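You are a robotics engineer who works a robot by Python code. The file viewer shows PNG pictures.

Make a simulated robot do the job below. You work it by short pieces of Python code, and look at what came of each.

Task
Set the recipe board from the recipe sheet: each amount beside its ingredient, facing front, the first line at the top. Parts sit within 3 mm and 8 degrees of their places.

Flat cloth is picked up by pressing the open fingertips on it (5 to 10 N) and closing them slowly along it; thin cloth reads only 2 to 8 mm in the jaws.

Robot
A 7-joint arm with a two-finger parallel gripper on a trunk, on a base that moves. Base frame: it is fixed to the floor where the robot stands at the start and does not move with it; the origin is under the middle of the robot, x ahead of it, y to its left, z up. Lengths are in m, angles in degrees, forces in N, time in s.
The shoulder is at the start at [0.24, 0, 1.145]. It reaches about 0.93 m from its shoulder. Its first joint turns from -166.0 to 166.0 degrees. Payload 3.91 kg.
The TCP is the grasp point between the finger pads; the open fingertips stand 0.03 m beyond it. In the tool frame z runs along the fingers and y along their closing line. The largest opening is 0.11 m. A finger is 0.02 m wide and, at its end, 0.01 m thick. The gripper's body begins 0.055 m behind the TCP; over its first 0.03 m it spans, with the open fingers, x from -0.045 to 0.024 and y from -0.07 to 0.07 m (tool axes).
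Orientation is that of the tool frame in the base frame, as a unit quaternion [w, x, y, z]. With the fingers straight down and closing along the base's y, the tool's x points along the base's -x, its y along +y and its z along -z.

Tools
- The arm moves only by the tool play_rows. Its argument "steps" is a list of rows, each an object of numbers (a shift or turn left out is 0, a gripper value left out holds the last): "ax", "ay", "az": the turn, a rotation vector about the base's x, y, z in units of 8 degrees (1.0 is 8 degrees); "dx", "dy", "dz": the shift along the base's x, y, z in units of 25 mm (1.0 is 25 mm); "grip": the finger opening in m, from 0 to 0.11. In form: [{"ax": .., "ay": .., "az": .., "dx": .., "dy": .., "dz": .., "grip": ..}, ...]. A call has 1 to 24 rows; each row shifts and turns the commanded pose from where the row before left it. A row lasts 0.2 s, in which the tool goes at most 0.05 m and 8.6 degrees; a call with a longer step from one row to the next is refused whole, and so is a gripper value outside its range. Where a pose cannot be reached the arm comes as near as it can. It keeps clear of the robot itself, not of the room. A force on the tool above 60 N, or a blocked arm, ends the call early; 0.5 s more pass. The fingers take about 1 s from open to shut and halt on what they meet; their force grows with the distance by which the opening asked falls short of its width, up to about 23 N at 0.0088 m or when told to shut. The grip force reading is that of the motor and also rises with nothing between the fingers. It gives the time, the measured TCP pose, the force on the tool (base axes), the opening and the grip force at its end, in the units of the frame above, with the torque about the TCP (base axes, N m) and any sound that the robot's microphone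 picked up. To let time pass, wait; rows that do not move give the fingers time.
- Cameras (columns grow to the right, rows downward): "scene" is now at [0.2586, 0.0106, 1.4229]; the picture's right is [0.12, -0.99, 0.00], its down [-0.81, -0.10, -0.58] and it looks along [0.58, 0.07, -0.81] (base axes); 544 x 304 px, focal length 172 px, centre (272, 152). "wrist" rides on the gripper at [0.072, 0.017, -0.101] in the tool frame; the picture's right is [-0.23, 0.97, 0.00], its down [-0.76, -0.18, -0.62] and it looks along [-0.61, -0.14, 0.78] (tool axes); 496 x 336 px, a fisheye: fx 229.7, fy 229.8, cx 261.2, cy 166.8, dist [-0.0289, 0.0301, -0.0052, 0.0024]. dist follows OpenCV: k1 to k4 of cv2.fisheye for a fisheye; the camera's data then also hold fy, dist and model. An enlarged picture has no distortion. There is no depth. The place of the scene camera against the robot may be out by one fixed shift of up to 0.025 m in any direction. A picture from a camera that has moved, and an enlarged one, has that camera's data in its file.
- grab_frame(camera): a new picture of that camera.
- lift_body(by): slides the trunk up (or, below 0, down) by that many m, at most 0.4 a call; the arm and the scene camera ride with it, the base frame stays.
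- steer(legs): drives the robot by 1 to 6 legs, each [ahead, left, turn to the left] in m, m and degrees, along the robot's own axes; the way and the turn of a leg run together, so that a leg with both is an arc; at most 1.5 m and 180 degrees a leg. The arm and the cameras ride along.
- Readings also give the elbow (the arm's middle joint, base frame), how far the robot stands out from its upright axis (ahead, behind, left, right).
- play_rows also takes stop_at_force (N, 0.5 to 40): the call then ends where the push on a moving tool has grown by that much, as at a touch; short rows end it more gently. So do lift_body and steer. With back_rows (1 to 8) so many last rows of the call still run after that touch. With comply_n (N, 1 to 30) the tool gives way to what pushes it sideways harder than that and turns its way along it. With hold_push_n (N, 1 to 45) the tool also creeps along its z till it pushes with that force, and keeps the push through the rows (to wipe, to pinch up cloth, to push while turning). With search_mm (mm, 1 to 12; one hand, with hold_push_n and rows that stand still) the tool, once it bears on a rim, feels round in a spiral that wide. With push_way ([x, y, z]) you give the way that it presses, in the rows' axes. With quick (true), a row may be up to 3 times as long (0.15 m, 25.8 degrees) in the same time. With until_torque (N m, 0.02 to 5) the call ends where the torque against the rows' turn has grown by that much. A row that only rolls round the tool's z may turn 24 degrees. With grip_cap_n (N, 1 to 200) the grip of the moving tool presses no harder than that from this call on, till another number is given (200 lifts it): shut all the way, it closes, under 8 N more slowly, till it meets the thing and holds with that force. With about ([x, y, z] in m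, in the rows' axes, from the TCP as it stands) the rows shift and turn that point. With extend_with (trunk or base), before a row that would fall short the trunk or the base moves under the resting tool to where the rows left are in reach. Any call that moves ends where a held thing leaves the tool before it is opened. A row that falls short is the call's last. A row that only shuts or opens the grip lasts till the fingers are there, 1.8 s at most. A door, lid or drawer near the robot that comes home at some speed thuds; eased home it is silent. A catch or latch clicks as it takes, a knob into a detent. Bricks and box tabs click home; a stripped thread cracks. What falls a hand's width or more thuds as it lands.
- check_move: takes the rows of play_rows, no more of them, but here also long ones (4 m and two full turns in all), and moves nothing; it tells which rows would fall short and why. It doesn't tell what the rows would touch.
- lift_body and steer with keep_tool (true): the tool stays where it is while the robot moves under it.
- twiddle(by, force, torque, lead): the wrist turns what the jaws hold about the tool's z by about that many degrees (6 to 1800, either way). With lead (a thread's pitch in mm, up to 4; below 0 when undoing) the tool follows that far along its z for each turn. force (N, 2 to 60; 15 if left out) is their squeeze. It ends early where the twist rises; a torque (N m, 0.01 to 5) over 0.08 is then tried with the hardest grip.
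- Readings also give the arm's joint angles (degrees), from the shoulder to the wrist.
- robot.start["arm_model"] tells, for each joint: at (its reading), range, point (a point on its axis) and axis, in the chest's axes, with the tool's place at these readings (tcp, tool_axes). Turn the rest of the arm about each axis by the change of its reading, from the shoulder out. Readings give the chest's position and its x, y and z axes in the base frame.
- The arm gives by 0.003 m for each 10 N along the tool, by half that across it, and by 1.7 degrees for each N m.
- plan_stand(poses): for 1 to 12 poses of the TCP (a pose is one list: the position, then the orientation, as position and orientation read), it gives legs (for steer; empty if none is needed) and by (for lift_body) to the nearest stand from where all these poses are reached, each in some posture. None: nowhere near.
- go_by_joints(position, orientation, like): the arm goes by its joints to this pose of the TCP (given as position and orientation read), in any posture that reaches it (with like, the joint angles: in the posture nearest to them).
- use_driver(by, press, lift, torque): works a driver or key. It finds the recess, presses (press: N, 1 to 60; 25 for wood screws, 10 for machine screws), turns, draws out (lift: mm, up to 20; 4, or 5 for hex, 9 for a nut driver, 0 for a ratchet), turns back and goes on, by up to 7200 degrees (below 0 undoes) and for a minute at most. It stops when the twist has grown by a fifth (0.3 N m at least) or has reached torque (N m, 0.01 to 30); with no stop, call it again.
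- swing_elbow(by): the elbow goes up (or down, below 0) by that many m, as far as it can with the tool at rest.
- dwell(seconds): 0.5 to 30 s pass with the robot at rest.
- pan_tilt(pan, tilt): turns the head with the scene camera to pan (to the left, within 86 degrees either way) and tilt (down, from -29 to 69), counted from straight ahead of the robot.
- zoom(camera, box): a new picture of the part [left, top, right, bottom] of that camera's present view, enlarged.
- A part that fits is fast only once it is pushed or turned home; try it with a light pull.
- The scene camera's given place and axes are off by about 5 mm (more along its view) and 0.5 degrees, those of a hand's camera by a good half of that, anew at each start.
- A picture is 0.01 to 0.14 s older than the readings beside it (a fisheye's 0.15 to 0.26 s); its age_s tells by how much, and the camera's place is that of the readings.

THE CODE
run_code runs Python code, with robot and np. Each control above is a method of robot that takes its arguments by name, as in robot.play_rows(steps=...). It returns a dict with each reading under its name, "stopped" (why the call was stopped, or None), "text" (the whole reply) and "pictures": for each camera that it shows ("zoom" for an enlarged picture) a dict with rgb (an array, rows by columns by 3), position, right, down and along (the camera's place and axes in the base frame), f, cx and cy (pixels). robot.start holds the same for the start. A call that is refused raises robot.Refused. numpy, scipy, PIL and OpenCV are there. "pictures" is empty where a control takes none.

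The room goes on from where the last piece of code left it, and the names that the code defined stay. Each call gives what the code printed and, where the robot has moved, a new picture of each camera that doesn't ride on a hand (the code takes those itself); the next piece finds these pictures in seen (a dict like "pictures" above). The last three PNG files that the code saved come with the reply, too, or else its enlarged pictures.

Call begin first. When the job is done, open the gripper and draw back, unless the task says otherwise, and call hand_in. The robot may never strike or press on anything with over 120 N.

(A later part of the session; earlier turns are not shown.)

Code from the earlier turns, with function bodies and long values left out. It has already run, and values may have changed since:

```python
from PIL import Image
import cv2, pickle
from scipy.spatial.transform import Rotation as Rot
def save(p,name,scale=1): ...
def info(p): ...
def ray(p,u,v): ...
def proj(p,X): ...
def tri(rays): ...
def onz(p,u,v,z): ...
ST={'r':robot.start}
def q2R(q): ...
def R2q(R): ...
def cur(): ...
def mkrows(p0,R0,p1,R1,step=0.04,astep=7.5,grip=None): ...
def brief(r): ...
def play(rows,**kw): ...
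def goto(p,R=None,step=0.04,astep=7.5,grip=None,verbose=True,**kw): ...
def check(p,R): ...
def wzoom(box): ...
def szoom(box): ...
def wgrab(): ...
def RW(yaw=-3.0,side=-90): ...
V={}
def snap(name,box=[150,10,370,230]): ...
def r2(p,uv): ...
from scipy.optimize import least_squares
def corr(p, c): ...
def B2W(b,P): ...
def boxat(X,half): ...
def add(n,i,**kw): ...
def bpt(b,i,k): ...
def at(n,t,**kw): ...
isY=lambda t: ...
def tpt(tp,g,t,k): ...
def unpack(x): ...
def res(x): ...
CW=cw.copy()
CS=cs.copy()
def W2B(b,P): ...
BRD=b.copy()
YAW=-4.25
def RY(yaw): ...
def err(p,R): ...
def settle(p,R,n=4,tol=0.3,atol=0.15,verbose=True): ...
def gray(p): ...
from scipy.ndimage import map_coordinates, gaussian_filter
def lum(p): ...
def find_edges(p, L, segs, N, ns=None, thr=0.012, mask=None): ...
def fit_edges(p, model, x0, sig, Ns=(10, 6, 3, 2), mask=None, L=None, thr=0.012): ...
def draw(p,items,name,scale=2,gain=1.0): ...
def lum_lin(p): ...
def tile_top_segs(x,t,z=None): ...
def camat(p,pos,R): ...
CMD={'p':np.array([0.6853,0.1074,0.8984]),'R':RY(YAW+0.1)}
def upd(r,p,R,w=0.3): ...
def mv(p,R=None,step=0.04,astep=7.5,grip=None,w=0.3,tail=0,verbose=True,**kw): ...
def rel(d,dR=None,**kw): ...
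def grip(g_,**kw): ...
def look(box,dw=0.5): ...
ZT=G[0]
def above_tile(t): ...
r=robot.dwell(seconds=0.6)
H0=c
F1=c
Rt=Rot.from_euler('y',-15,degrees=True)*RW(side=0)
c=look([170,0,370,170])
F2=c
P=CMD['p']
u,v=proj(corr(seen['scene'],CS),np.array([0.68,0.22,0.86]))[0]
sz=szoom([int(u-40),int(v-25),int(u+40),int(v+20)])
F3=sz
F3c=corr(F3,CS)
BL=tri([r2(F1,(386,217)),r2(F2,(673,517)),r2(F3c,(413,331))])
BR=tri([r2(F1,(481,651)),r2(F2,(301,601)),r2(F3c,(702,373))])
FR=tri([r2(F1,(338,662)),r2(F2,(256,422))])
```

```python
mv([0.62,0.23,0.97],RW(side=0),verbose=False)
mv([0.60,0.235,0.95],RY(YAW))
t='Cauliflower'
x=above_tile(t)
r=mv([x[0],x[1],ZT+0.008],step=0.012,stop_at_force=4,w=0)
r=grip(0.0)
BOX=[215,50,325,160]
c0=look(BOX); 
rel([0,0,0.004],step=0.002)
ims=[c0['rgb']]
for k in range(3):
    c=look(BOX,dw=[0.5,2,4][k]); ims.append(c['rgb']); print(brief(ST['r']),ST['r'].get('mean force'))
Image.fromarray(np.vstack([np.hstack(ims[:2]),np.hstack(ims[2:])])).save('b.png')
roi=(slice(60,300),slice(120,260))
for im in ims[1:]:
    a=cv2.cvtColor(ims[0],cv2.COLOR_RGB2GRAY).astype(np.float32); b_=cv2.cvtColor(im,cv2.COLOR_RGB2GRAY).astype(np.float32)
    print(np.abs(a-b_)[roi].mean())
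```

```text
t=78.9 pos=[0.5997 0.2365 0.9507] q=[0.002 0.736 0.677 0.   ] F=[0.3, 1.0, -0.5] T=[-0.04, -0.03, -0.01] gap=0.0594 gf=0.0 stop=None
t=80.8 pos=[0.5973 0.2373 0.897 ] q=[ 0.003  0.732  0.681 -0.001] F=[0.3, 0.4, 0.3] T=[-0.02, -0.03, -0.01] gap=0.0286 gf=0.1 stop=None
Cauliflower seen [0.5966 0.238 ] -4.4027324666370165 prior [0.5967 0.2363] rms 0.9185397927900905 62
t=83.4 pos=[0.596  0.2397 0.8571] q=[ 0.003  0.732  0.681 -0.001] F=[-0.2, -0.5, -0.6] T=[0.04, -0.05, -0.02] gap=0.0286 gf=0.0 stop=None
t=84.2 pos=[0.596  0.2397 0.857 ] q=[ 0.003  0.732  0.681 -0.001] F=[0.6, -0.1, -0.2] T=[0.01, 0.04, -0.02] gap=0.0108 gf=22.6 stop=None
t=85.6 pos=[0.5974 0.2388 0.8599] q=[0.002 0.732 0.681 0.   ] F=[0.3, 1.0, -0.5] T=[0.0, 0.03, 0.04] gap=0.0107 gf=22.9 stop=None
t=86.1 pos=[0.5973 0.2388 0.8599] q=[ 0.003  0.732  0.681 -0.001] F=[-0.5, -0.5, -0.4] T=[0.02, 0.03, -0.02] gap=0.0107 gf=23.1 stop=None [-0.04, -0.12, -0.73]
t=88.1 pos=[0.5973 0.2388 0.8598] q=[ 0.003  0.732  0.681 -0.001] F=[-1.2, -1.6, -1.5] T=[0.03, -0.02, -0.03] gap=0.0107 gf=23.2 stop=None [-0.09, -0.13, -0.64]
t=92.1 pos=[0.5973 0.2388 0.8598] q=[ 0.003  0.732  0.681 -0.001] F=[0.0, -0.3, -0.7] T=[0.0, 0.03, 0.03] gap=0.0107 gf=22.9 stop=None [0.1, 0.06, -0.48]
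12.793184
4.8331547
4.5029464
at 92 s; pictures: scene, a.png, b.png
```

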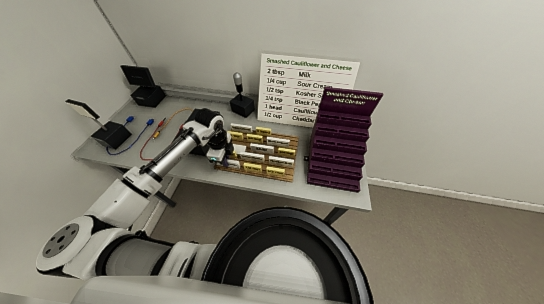

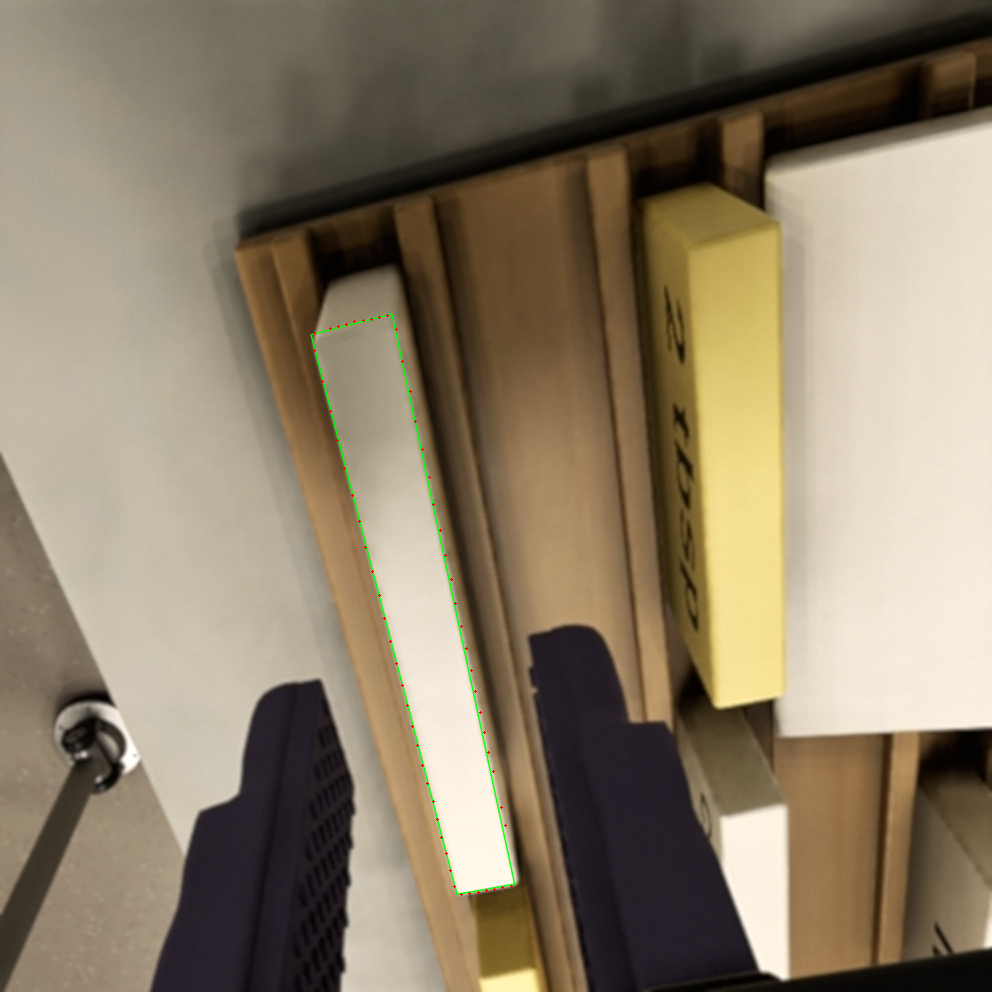

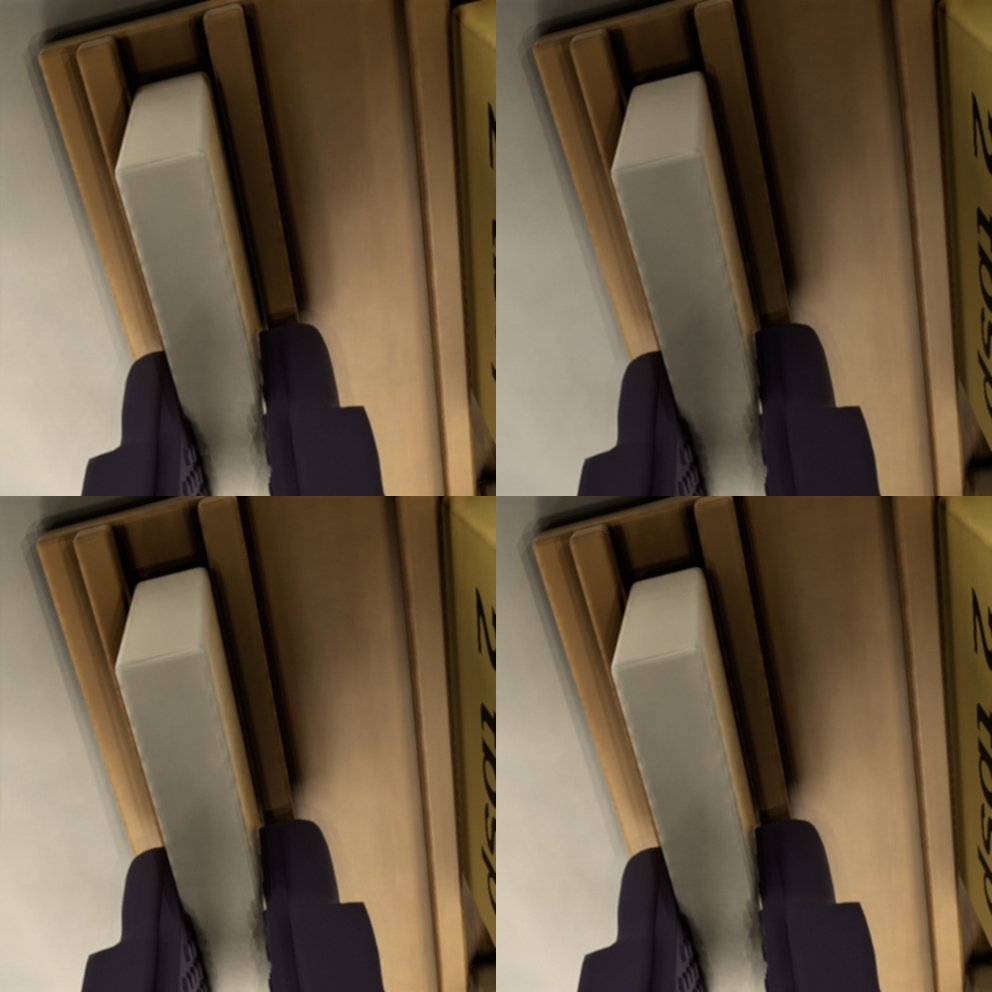

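```python
ims=[c['rgb']]
for dz in (0.012,0.02,0.035):
    r=rel([0,0,dz],step=0.005)
    c=look(BOX); ims.append(c['rgb'])
    if r['stopped']: break
while len(ims)<4: ims.append(ims[-1])
Image.fromarray(np.vstack([np.hstack(ims[:2]),np.hstack(ims[2:])])).save('b.png')
P=CMD['p']; s_=robot.grab_frame(camera='scene')['pictures']['scene']; u,v=proj(corr(s_,CS),P+[0,0,-0.035])[0]
sz=szoom([int(u-45),int(v-28),int(u+45),int(v+22)]); save(sz,'c.png',2)
```

```text
t=93.1 pos=[0.5952 0.2375 0.8715] q=[ 0.003  0.732  0.681 -0.001] F=[0.6, 0.3, 0.4] T=[0.02, 0.02, 0.03] gap=0.0107 gf=23.1 stop=None
t=94.9 pos=[0.5962 0.2381 0.8935] q=[0.002 0.732 0.681 0.   ] F=[-0.2, -1.5, -0.8] T=[-0.03, -0.04, 0.02] gap=0.0107 gf=23.4 stop=None
t=97.3 pos=[0.5967 0.2392 0.9272] q=[0.002 0.732 0.681 0.   ] F=[0.4, -0.1, -1.4] T=[-0.01, -0.01, 0.02] gap=0.0107 gf=23.3 stop=None
at 98 s; pictures: scene, b.png, c.png
```

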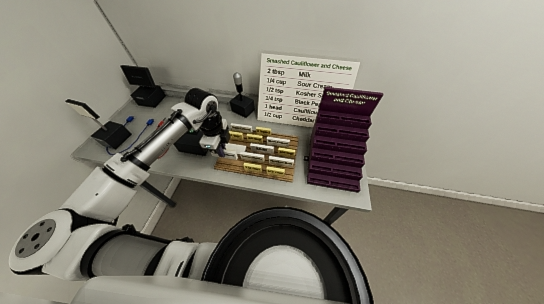

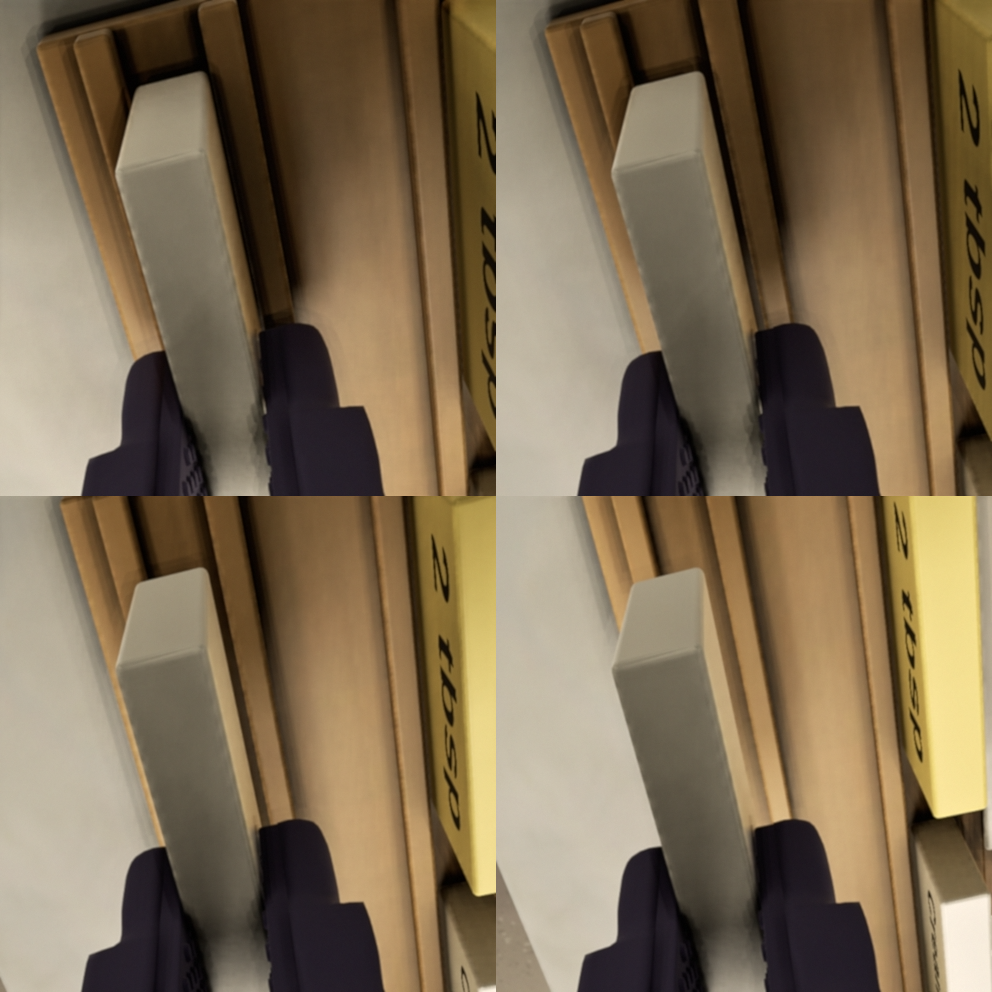

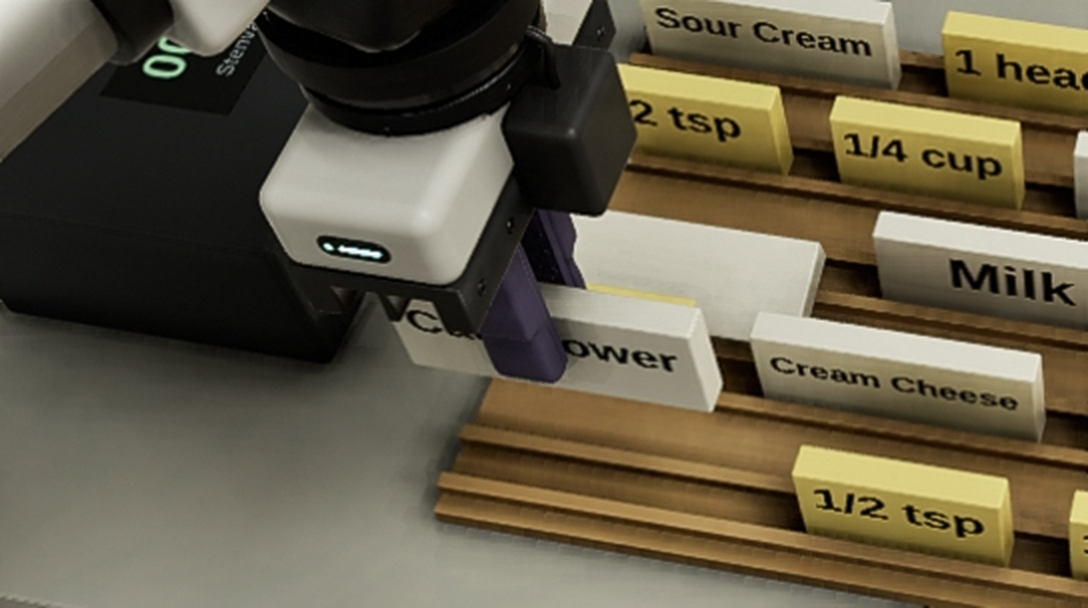

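```python
def smooth(p,R=None,vmax=0.022,amax=4.0,verbose=True,w=0.3,**kw):
    R=CMD['R'] if R is None else R; p=np.array(p,float); d=p-CMD['p']; rv=np.degrees((R*CMD['R'].inv()).as_rotvec())
    n=int(max(3,np.ceil(1.57*np.linalg.norm(d)/vmax),np.ceil(1.57*np.linalg.norm(rv)/amax)))
    segs=int(np.ceil(n/24)); rows=[]
    for s_ in range(segs):
        m=int(np.ceil(n/segs)); f=np.diff((1-np.cos(np.linspace(0,np.pi,m+1)))/2)/segs
        rr=[dict(dx=float(d[0]*k/0.025),dy=float(d[1]*k/0.025),dz=float(d[2]*k/0.025),ax=float(rv[0]*k/8),ay=float(rv[1]*k/8),az=float(rv[2]*k/8)) for k in f]
        r=play(rr,**kw)
        if r['stopped']: break
    upd(r,p,R,w)
    if verbose or r['stopped']: print(brief(r))
    return r
BRD[4]=0.04; BRD[5]=0.03
def slot_uv(i,long_):
    return np.array([i*BRD[4]+(BRD[7]+BRD[8])/2, -(BRD[12]+BRD[13])/2 if long_ else -(BRD[10]+BRD[11])/2, i*BRD[5]])
def slot_w(i,long_): return B2W(BRD,slot_uv(i,long_))[0]
HB=0.857-0.8035
S=slot_w(1,True); print(S)
smooth([0.597,0.239,0.94])
r=smooth([S[0],S[1],0.94],RY(np.degrees(BRD[3])))
r=smooth([S[0],S[1],S[2]+HB+0.010],vmax=0.01)
c=look([170,0,370,200]); save(c,'a.png',2); Hc=c
c2=look(BOX); save(c2,'b.png',2)
s_=robot.grab_frame(camera='scene')['pictures']['scene']; u,v=proj(corr(s_,CS),S)[0]
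sz=szoom([int(u-45),int(v-28),int(u+45),int(v+22)]); save(sz,'c.png',2)
```

```text
[ 0.5988 -0.231   0.851 ]
t=98.7 pos=[0.5966 0.2402 0.941 ] q=[0.002 0.732 0.681 0.   ] F=[-0.7, -0.5, 0.1] T=[-0.01, 0.01, 0.01] gap=0.0107 gf=23.1 stop=None
t=106.1 pos=[ 0.5998 -0.2307  0.9404] q=[0.002 0.735 0.678 0.001] F=[0.1, 0.3, -0.7] T=[0.01, -0.02, 0.02] gap=0.0107 gf=23.2 stop=None
t=107.6 pos=[ 0.5998 -0.2313  0.9147] q=[0.002 0.735 0.678 0.001] F=[-0.1, -0.2, -0.5] T=[0.0, 0.02, 0.01] gap=0.0107 gf=22.8 stop=None
at 109 s; pictures: scene, a.png, b.png, c.png
```

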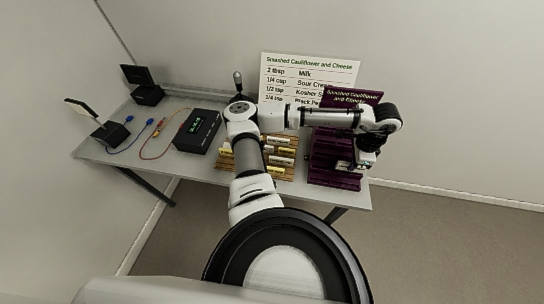

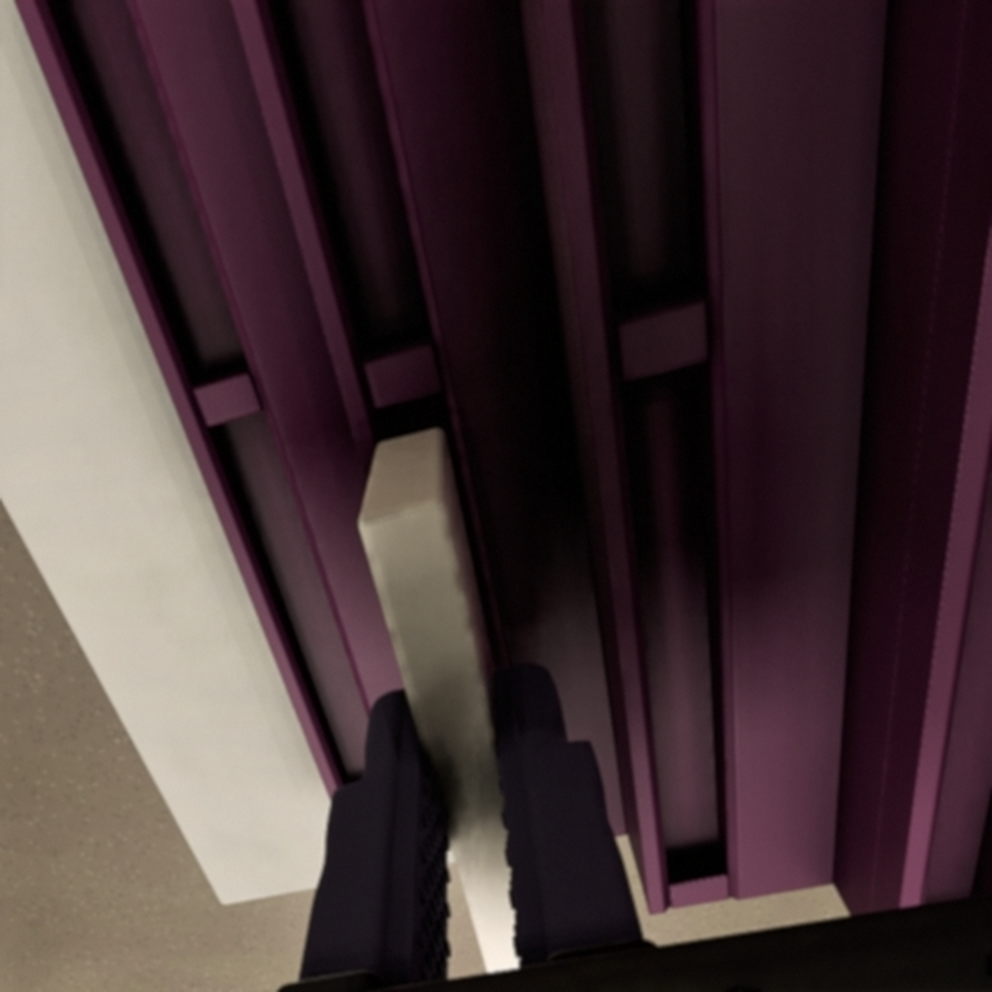

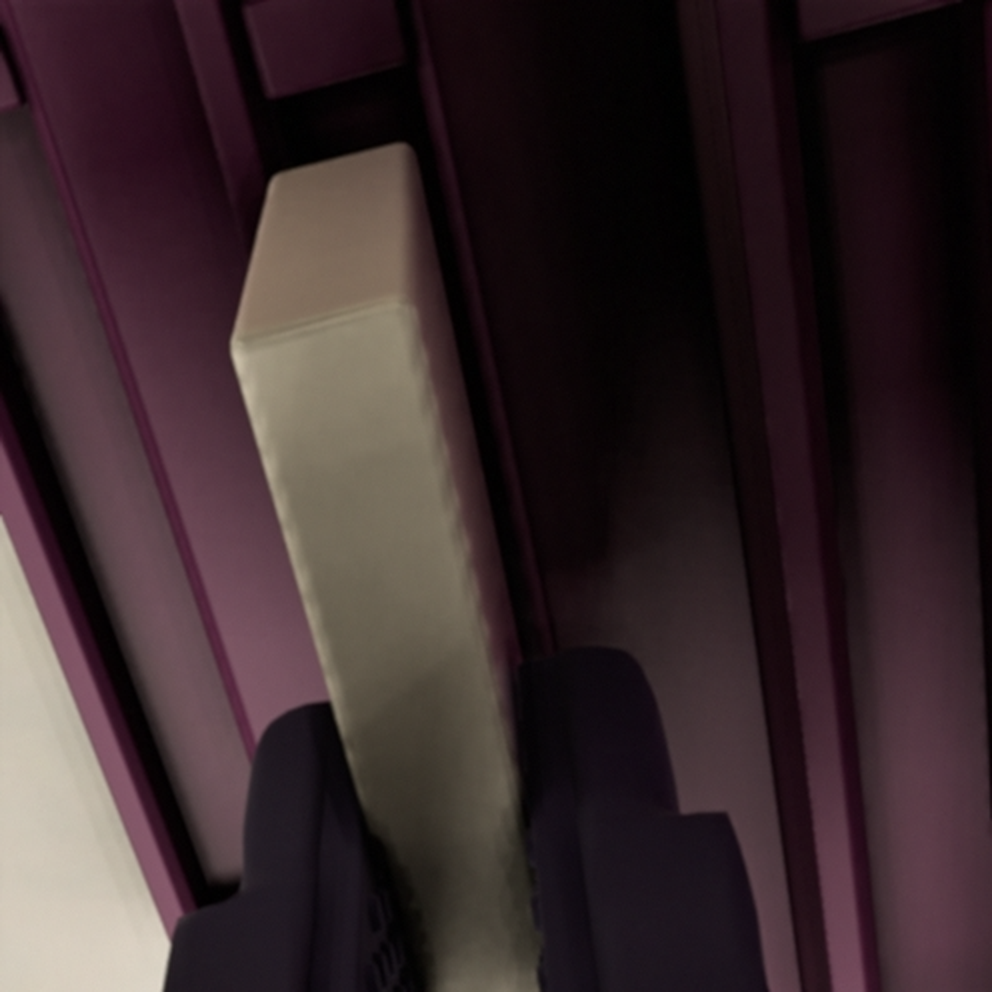

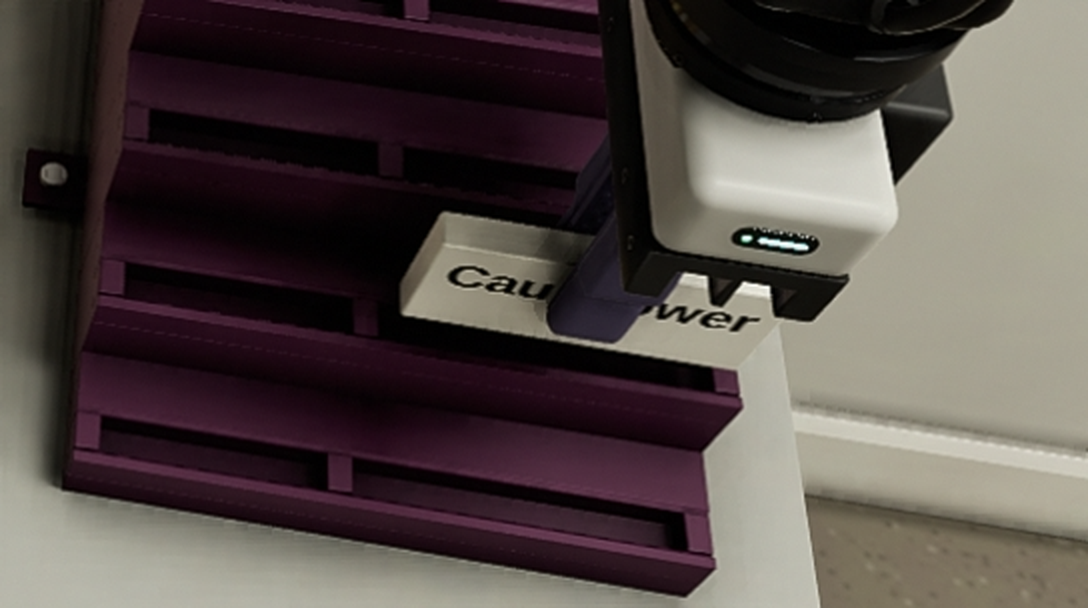

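```python
UL=0.0034
def board_segs(b,steps,cam):
    run,rise,W,uf,ub,h,vl,vd1,vd2,vr=b[4:14]
    M=Rot.from_euler('z',b[3]).as_matrix(); o=np.array(b[:3]); U,Vv=M[:,0],M[:,1]
    cu=((cam['position']-o)@M)
    segs=[]
    for i in steps:
        oi=o+M@np.array([i*run,0,i*rise])
        P=lambda u,v,w: oi+M@np.array([u,v,w])
        for v in (vl,vd2): segs.append((P(uf+0.001,-v,-h),P(ub-0.001,-v,-h),Vv))
        for v in (vd1,vr): segs.append((P(uf+0.001,-v,-h),P(ub-0.001,-v,-h),-Vv))
        for va,vb in ((vl+0.002,vd1-0.002),(vd2+0.002,vr-0.002)):
            segs.append((P(UL,-va,0),P(UL,-vb,0),-U))
            segs.append((P(ub,-va,-h),P(ub,-vb,-h),U))
        if i==0: segs.append((P(0,-0.003,0),P(0,-W+0.003,0),-U if cu[0]>0 else U))
        elif cu[0]<i*run-0.015: segs.append((P(0,-0.003,0),P(0,-W+0.003,0),U))
        segs.append((P(0.02,-W,0),P(0.03,-W,0),-Vv))
    return segs
def purple_mask(p,grow=5):
    # True where the picture shows hand or tile
    a=gaussian_filter(p['rgb'].astype(np.float32),(1,1,0))
    return a
def hand_mask(c,pos,R,L,hb,gap=0.011):
    m=np.zeros(c['rgb'].shape[:2],np.uint8)
    def box(lo,hi):
        pts=np.array([[x,y,z] for x in (lo[0],hi[0]) for y in (lo[1],hi[1]) for z in (lo[2],hi[2])])
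        uv=proj(c,pos+R.apply(pts)); cv2.fillConvexPoly(m,cv2.convexHull(np.clip(uv,-3000,3000).astype(np.int32)),1)
    g2=gap/2
    for s_ in (1,-1):
        box((-0.011,s_*(g2-0.002),-0.03),(0.011,s_*(g2+0.0115),0.031)); box((-0.012,s_*(g2-0.002),-0.05),(0.012,s_*(g2+0.017),0.012))
    box((-0.045,-0.08,-0.075),(0.026,0.08,-0.053))
    if L: box((-L/2-0.002,-0.007,hb-0.046),(L/2+0.002,0.007,hb+0.001))
    return cv2.dilate(m,np.ones((9,9),np.uint8))>0
TH=0.011; HT=0.045
def tile_segs(x,pos,R,L):
    # x: dx,dy,bottom z in tool, rot about tool x,y,z
    Rl=Rot.from_rotvec(x[3:6]); 
    P=lambda a,b_,c_: pos+R.apply(Rl.apply([a,b_,c_])+x[:3])
    ex,ey,ez=R.as_matrix().T
    return [(P(L/2,-TH/2+0.001,0),P(L/2,TH/2-0.001,0),-ex),
            (P(L/2,-TH/2,-0.002),P(L/2,-TH/2,-HT+0.002),ey),
            (P(L/2-0.002,-TH/2,-HT),P(0.016,-TH/2,-HT),ey),
            (P(L/2-0.002,TH/2,0),P(0.012,TH/2,0),-ey),
            (P(L/2,-TH/2+0.001,-HT),P(L/2,TH/2-0.001,-HT),None)]
def measure(c,i,long_,hb,name='a.png',steps=None,verbose=True):
    pos,R=CMD['p'].copy(),CMD['R']; L=0.1 if long_ else 0.07
    Lg=lum(c); Ll=lum_lin(c)
    steps=[k for k in range(i-1,i+3) if 0<=k<6] if steps is None else steps
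    mk=hand_mask(c,pos,R,L,hb)|placed_mask(c)
    def mb(x):
        cc=camat(c,pos+x[:3],Rot.from_rotvec(x[3:])*R); return cc,board_segs(BRD,steps,c)
    xb,Eb,rb=fit_edges(c,mb,np.zeros(6),[0.0015]*3+[0.004]*3,Ns=(8,5,3,2),mask=mk,L=Lg,thr=0.02)
    xt,Et,rt=fit_edges(c,lambda x:(c,tile_segs(x,pos,R,L)),[0,0,hb,0,0,0],[0.002,0.0005,0.0005,0.002,0.005,0.002],Ns=(10,5,3,2),L=Ll,thr=0.02)
    R2=Rot.from_rotvec(xb[3:])*R; p2=pos+xb[:3]
    Rt=R2*Rot.from_rotvec(xt[3:]); bc=p2+R2.apply(xt[:3])
    ends=W2B(BRD,[bc+Rt.apply([L/2,0,0]),bc-Rt.apply([L/2,0,0])])-slot_uv(i,long_)-[[0,L/2,0],[0,-L/2,0]]
    if verbose: print('pose corr mm',np.round(xb[:3]*1e3,2),'deg',np.round(np.degrees(xb[3:]),2),'rms %.2f n %d'%(rb,len(Eb)),'| tile in hand',np.round(xt[:3]*1e3,2),np.round(np.degrees(xt[3:]),2),'rms %.2f n %d'%(rt,len(Et)))
    if verbose: print('  bottom ends off slot (u,v,w) mm: left',np.round(ends[0]*1e3,2),'right',np.round(ends[1]*1e3,2))
    if name: draw(c,[(*mb(xb),Eb,(0,255,0)),(c,tile_segs(xt,pos,R,L),Et,(0,160,255))],name,gain=1.6)
    return ends,xt,xb
PLACED=[]
def placed_mask(c):
    m=np.zeros(c['rgb'].shape[:2],np.uint8)
    for i,lg in PLACED:
        L=0.1 if lg else 0.07
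        pts=B2W(BRD,slot_uv(i,lg)+np.array([[x,y,z] for x in (-0.0065,0.0065) for y in (-L/2-0.001,L/2+0.001) for z in (0,0.037)]))
        if ((pts-c['position'])@c['along']).min()<0.01: continue
        cv2.fillConvexPoly(m,cv2.convexHull(np.clip(proj(c,pts),-3000,3000).astype(np.int32)),1)
    return cv2.dilate(m,np.ones((9,9),np.uint8))>0
ends,xt,xb=measure(Hc,1,True,HB)
```

```text
pose corr mm [-0.42  0.08 -0.25] deg [-0.15  0.2  -0.22] rms 0.48 n 191 | tile in hand [-2.29  0.4  52.37] [-0.37 -0.22 -0.06] rms 0.76 n 67
  bottom ends off slot (u,v,w) mm: left [ 0.37 -2.49 10.6 ] right [-0.04 -2.49 11.32]
at 109 s; pictures: a.png
```

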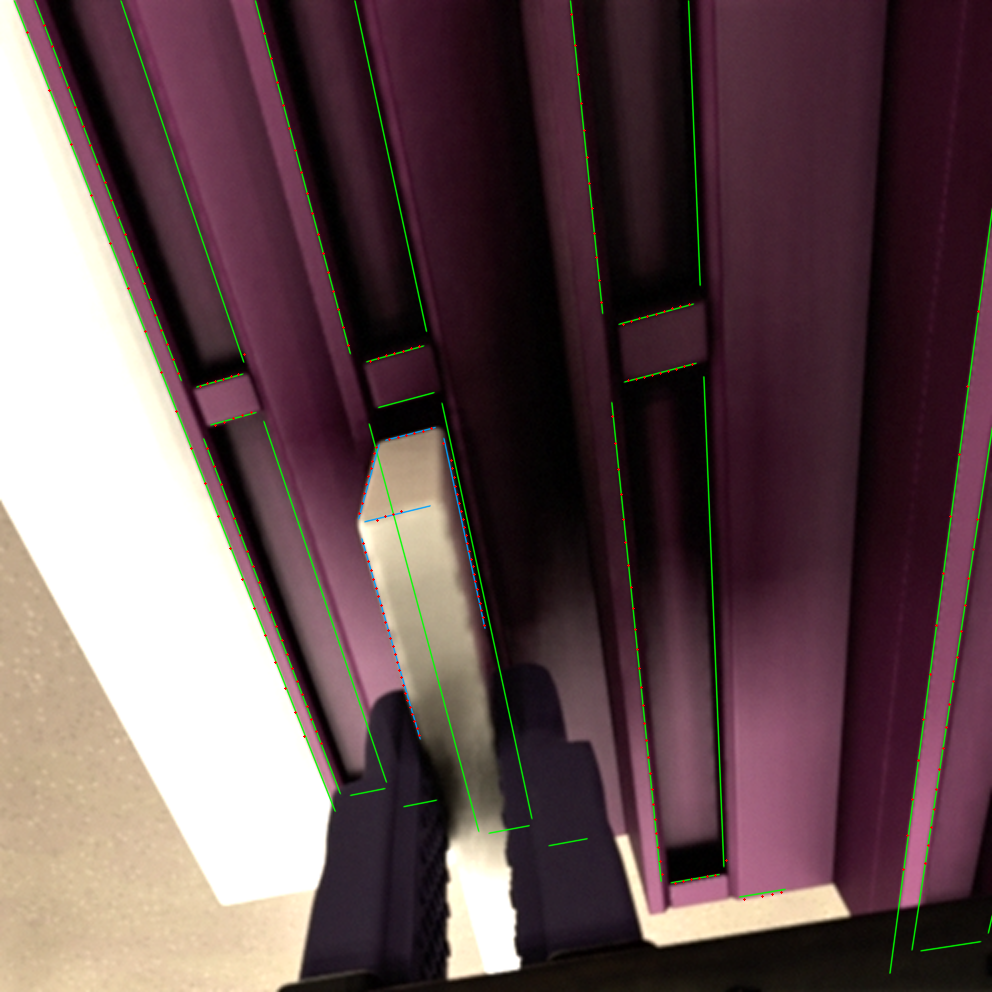

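```python
BRD[7]=0.0053; BRD[8]=0.0182
views=[]
for n in ['b0','b1','b3','b4','b5']:
    p=V[n]; c=corr(p,CW); views.append((c,hand_mask(c,p['tcp'],q2R(p['q']),0,0,gap=0.11),lum(c)))
views.append((Hc,hand_mask(Hc,CMD['p'],CMD['R'],0.1,HB),lum(Hc)))
def segs_all(b,ul,cam):
    global UL
    UL=ul; return board_segs(b,range(6),cam)
idx=[0,1,2,3,6,8,9,10,11,12,13]
def unp(x):
    b=BRD.copy(); b[idx]=x[:11]; return b,x[11],x[12:].reshape(-1,6)
x=np.r_[BRD[idx],0.0034,np.zeros(6*len(views))]; x00=x.copy()
sig=np.r_[0.001,0.001,0.002,0.005,[0.002]*8,np.tile([0.001]*3+[0.004]*3,len(views))]
for N in (5,3,2):
    b,ul,pv=unp(x); Es=[]
    for (c,mk,L_),d in zip(views,pv):
        E=find_edges(corr(c,d),L_,segs_all(b,ul,c),N,mask=mk,thr=0.03,ns=12)
        Es.append((np.array([e[0] for e in E]),np.array([e[1] for e in E])[:,None],np.array([e[2] for e in E]),np.array([e[3] for e in E])))
    def rs(x):
        b,ul,pv=unp(x); out=[]
        for (c,mk,L_),d,(si,f,uv,nn) in zip(views,pv,Es):
            sg=segs_all(b,ul,c); A=np.array([s_[0] for s_ in sg])[si]; B=np.array([s_[1] for s_ in sg])[si]
            e=((proj(corr(c,d),A+(B-A)*f)-uv)*nn).sum(1)/0.5; out.append(np.sign(e)*np.sqrt(np.log1p(e**2)))
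        return np.r_[np.concatenate(out),(x-x00)/sig]
    s=least_squares(rs,x,x_scale=sig,max_nfev=12); x=s.x
    b,ul,pv=unp(x); print(N,np.round(b*1e3,2),round(ul*1e3,2),np.degrees(b[3]),np.sqrt(np.mean(s.fun**2)),[len(e[0]) for e in Es])
print(pv)
BN,ULN=b.copy(),ul
draw(views[5][0],[(corr(views[5][0],pv[5]),segs_all(b,ul,views[5][0]),None,(0,255,0))],'a.png',gain=1.8)
draw(views[1][0],[(corr(views[1][0],pv[1]),segs_all(b,ul,views[1][0]),None,(0,255,0))],'b.png',gain=1.3)
```

```text
5 [556.67 -90.42 820.23 -74.13  40.    30.   195.67   5.3   18.74   2.76
   7.42  78.87  86.88 188.55] 3.7 -4.247059314742015 0.7112364984220064 [420, 384, 419, 428, 211, 153]
3 [556.61 -90.36 820.34 -74.31  40.    30.   195.81   5.3   18.72   2.68
   7.43  78.87  86.88 188.61] 3.72 -4.257814633034363 0.6580867547128442 [432, 386, 431, 430, 234, 153]
2 [556.67 -90.32 820.34 -74.43  40.    30.   195.8    5.3   18.71   2.67
   7.4   78.83  86.85 188.55] 3.72 -4.264311001560627 0.6062198301804999 [407, 384, 431, 423, 212, 138]
[[-0.0004  0.0003  0.0005  0.0043  0.0018 -0.0009]
 [ 0.0009  0.0001 -0.0015 -0.0016 -0.0048 -0.003 ]
 [-0.0009 -0.0008 -0.0001  0.0033  0.0022  0.0014]
 [ 0.0006  0.0002  0.0001  0.0036 -0.001  -0.0012]
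 [ 0.0004  0.0002 -0.001  -0.0009 -0.0051 -0.0026]
 [-0.0008 -0.0011  0.0011 -0.0035 -0.0054 -0.0015]]
at 109 s; pictures: a.png, b.png
```

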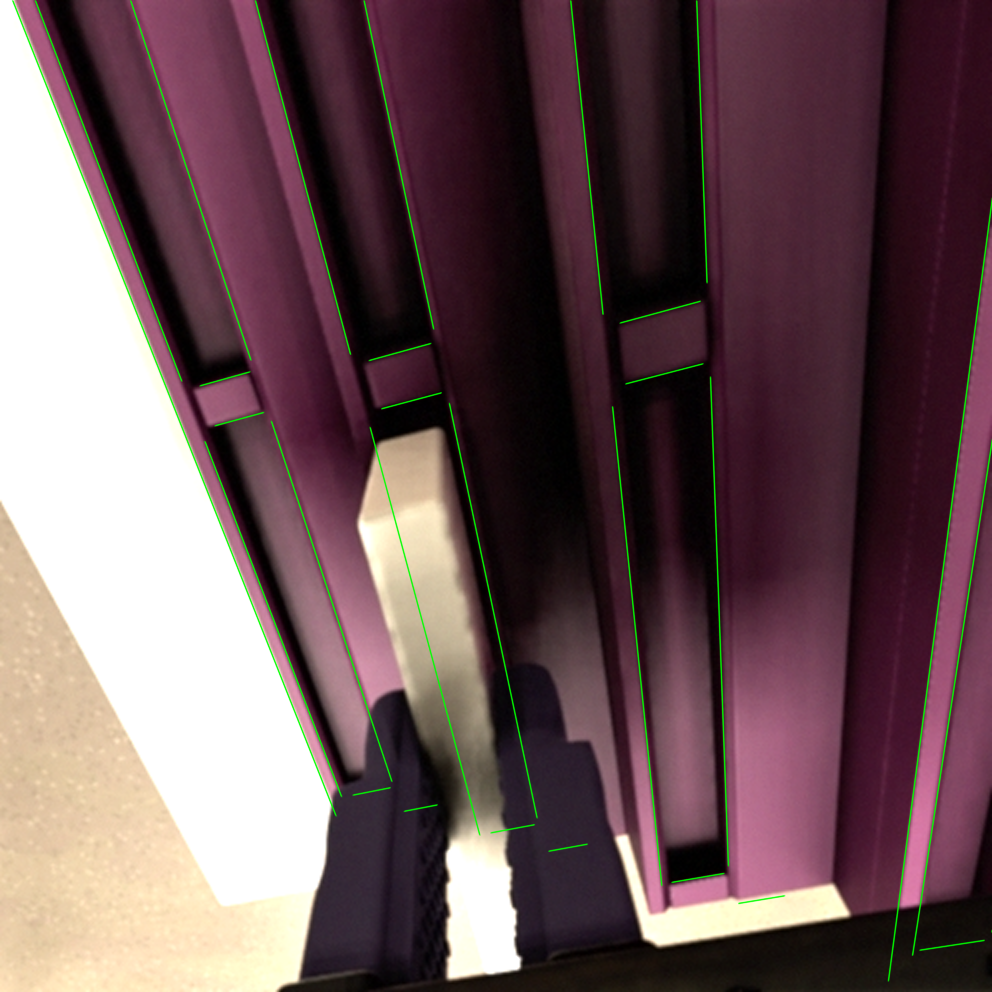

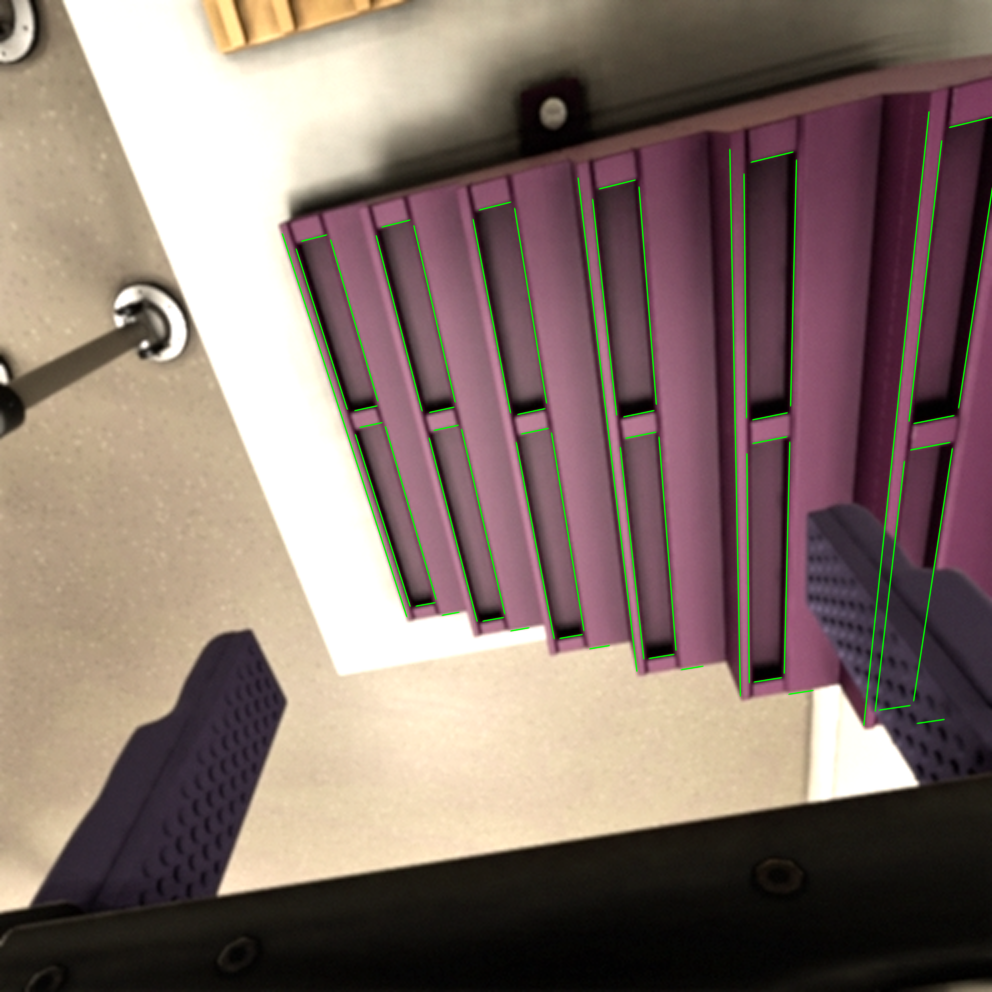

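```python
BRD=BN.copy(); UL=ULN; TH=0.0116
MB=Rot.from_euler('z',BRD[3])
WB=[170,0,370,200]
def align(i,long_,hb,hgt=0.003,n=4,tol=0.00035,c=None):
    L=0.1 if long_ else 0.07
    for k in range(n+1):
        if c is None: c=look(WB)
        ends,xt,xb=measure(c,i,long_,hb); c=None
        m=ends.mean(0); dyaw=(ends[0,0]-ends[1,0])/L
        if abs(m[0])<2*tol and abs(m[1])<tol and abs(m[2]-hgt)<0.002 and abs(dyaw)<0.012: print('aligned'); return True,ends,xt
        if k==n or np.abs(m[:2]).max()>0.006: break
        d=-m+[0,0,hgt]
        if abs(d[2])<0.0012: d[2]=0
        r=rel(MB.apply(d)*(1 if k==0 else 0.85),dR=Rot.from_euler('z',dyaw*0.7) if abs(dyaw)>0.006 else None,step=0.004,verbose=False,tail=1)
        if r['stopped']: break
    return False,ends,xt
ok,ends,xt=align(1,True,0.0525,c=Hc)
print(brief(ST['r']))
```

```text
pose corr mm [-1.54  0.32 -1.22] deg [-0.18  0.34 -0.15] rms 0.77 n 240 | tile in hand [-2.31  0.26 52.51] [ 0.03 -0.21  0.04] rms 0.46 n 68
  bottom ends off slot (u,v,w) mm: left [-0.49 -1.85 10.09] right [-1.1  -1.84 10.84]
pose corr mm [-1.45  0.43 -0.45] deg [-0.18  0.2   0.09] rms 0.73 n 223 | tile in hand [-2.46  0.1  52.81] [ 0.11 -0.34  0.06] rms 0.40 n 65
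  bottom ends off slot (u,v,w) mm: left [-0.02 -0.03  2.99] right [ 0.16 -0.02  3.95]
aligned
t=109.9 pos=[ 0.6003 -0.2292  0.907 ] q=[0.002 0.731 0.682 0.   ] F=[-1.0, 0.1, 0.0] T=[0.0, -0.01, 0.0] gap=0.0107 gf=22.9 stop=None
at 110 s; pictures: scene, a.png
```

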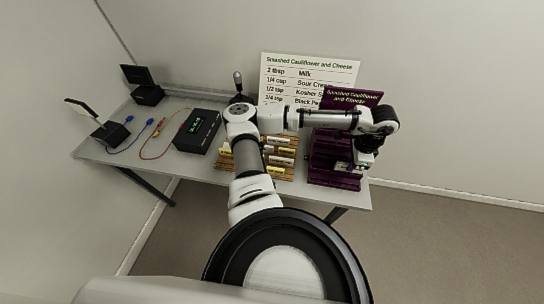

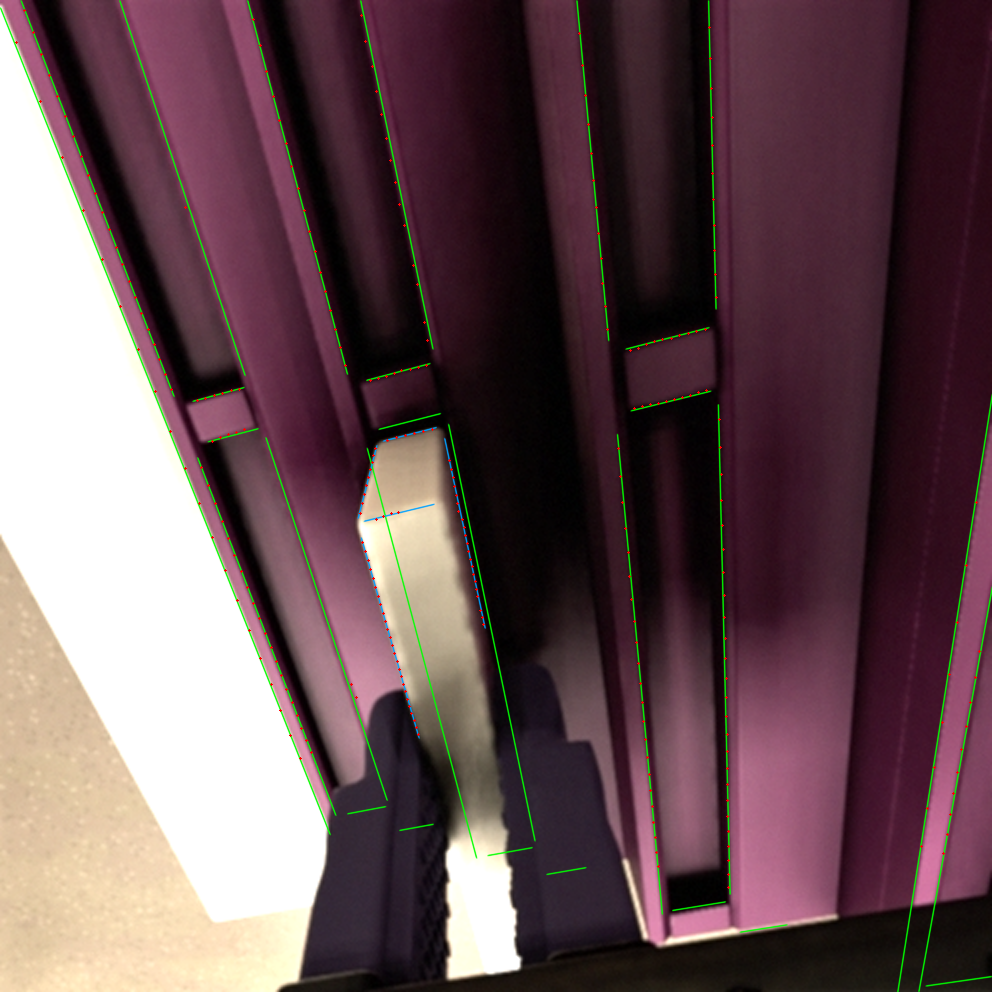

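```python
z0=CMD['p'][2]
r=rel([0,0,-0.018],step=0.002,stop_at_force=3)
print('sank',z0-r['position'][2])
c=look(WB); print(ST['r'].get('mean force'))
ends,xt,xb=measure(c,1,True,0.0525)
def sview(X,name,hw=45,up=28,dn=22):
    s_=robot.grab_frame(camera='scene')['pictures']['scene']; u,v=proj(corr(s_,CS),X)[0]
    sz=szoom([int(u-hw),int(v-up),int(u+hw),int(v+dn)]); save(sz,name,2); return sz
sview(S,'b.png');
```

```text
t=112.7 pos=[ 0.6004 -0.2292  0.8913] q=[ 0.002  0.731  0.682 -0.001] F=[-1.2, 0.1, -0.1] T=[-0.02, 0.01, 0.0] gap=0.0107 gf=22.6 stop=stopped in row 10: the force on the tool changed by as much as was asked; the commanded pose now lies on the row's line, as far along as the tool got
sank 0.01576014280691318
[0.14, -0.45, -0.12]
pose corr mm [-1.94 -0.04 -1.56] deg [-0.17  0.33  0.08] rms 0.78 n 194 | tile in hand [-1.66  0.37 52.45] [-0.06 -0.2   0.04] rms 0.63 n 39
  bottom ends off slot (u,v,w) mm: left [  0.03   0.41 -13.4 ] right [  0.25   0.41 -12.68]
at 113 s; pictures: scene, a.png, b.png
```

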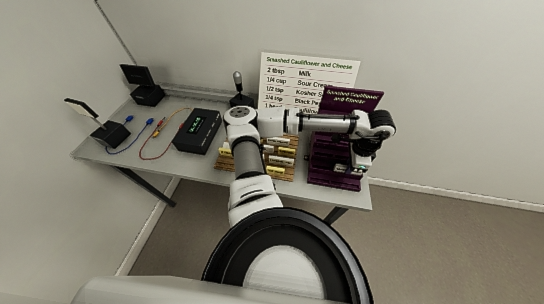

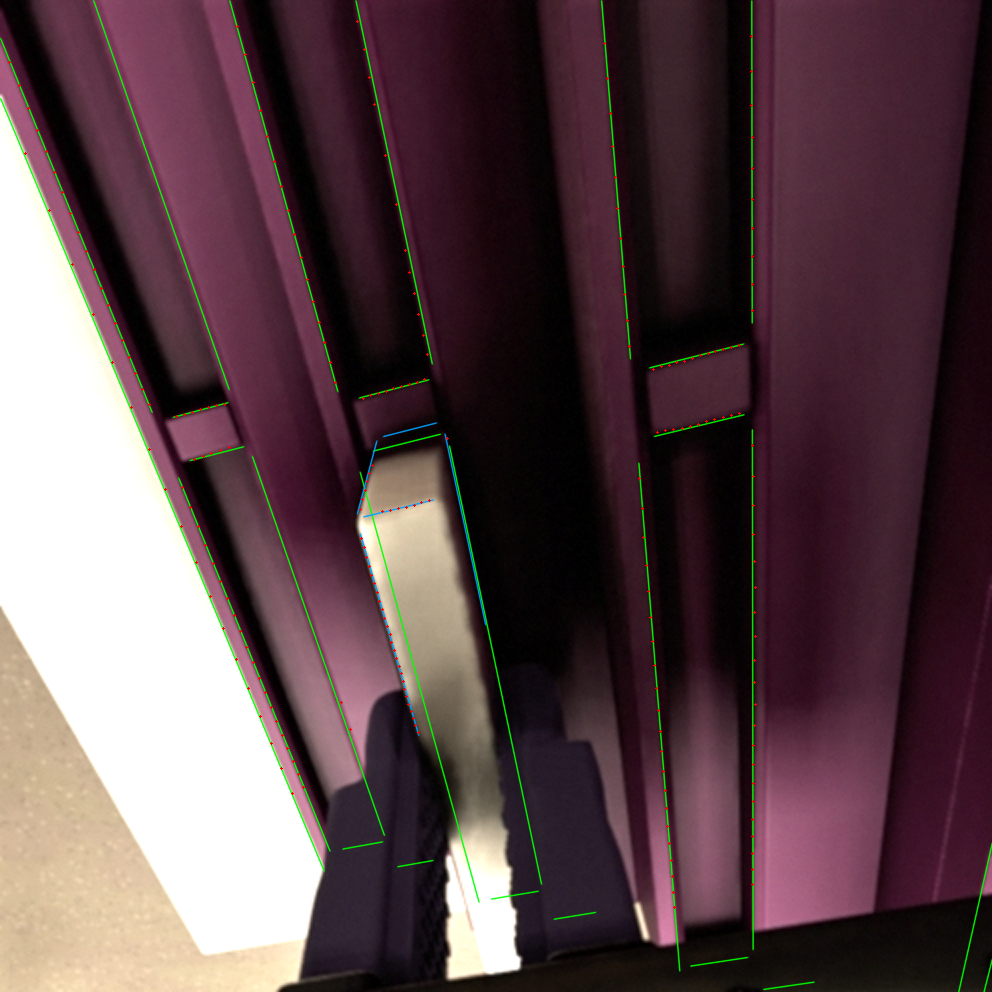

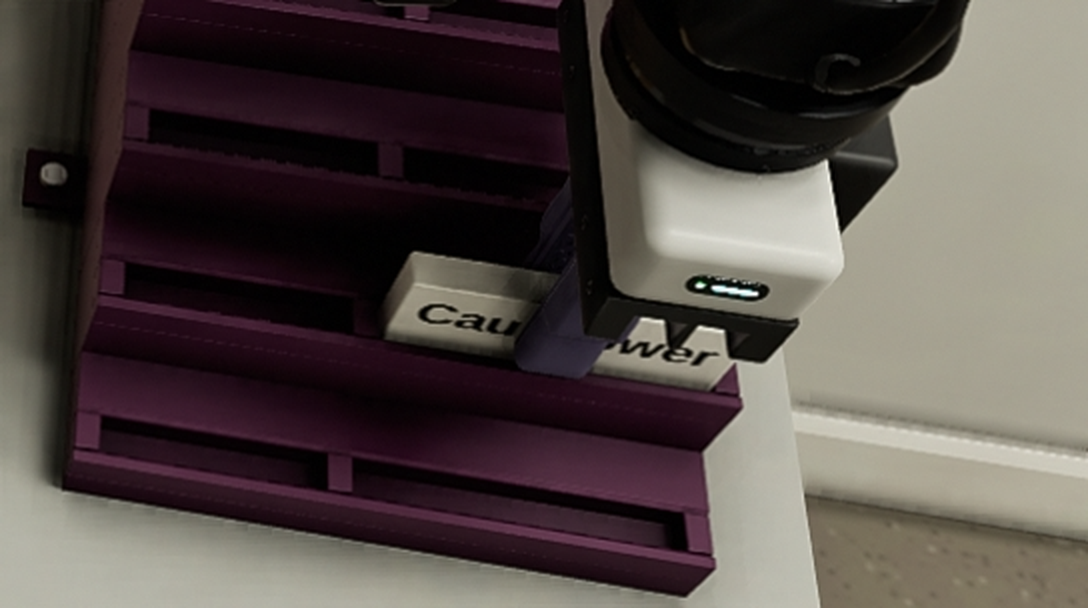

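```python
def release(g_=0.021,up=0.05):
    r=play([{'grip':g_}]+[{'dx':0.0}]*3); print(brief(r))
    r=rel([0,0,0.028],step=0.005,stop_at_force=4)
    if not r['stopped']: rel([0,0,up-0.028],step=0.015,verbose=False)
release()
PLACED.append((1,True))
c=look(WB); save(c,'a.png',2)
smooth([0.60,0.0,0.97],vmax=0.045)
sview(S,'b.png');
```

```text
t=114.5 pos=[ 0.6004 -0.2292  0.8913] q=[ 0.002  0.731  0.682 -0.001] F=[0.0, -0.8, -0.4] T=[0.0, -0.02, -0.01] gap=0.0213 gf=0.0 stop=None
t=116.2 pos=[ 0.5988 -0.2277  0.9192] q=[ 0.002  0.731  0.682 -0.001] F=[1.6, -0.3, -0.2] T=[-0.04, -0.01, 0.02] gap=0.0213 gf=0.2 stop=None
t=119.8 pos=[0.5984 0.0006 0.9696] q=[ 0.002  0.731  0.682 -0.001] F=[-0.6, 0.9, 0.8] T=[0.04, 0.03, 0.03] gap=0.0213 gf=0.1 stop=None
at 120 s; pictures: scene, a.png, b.png
```

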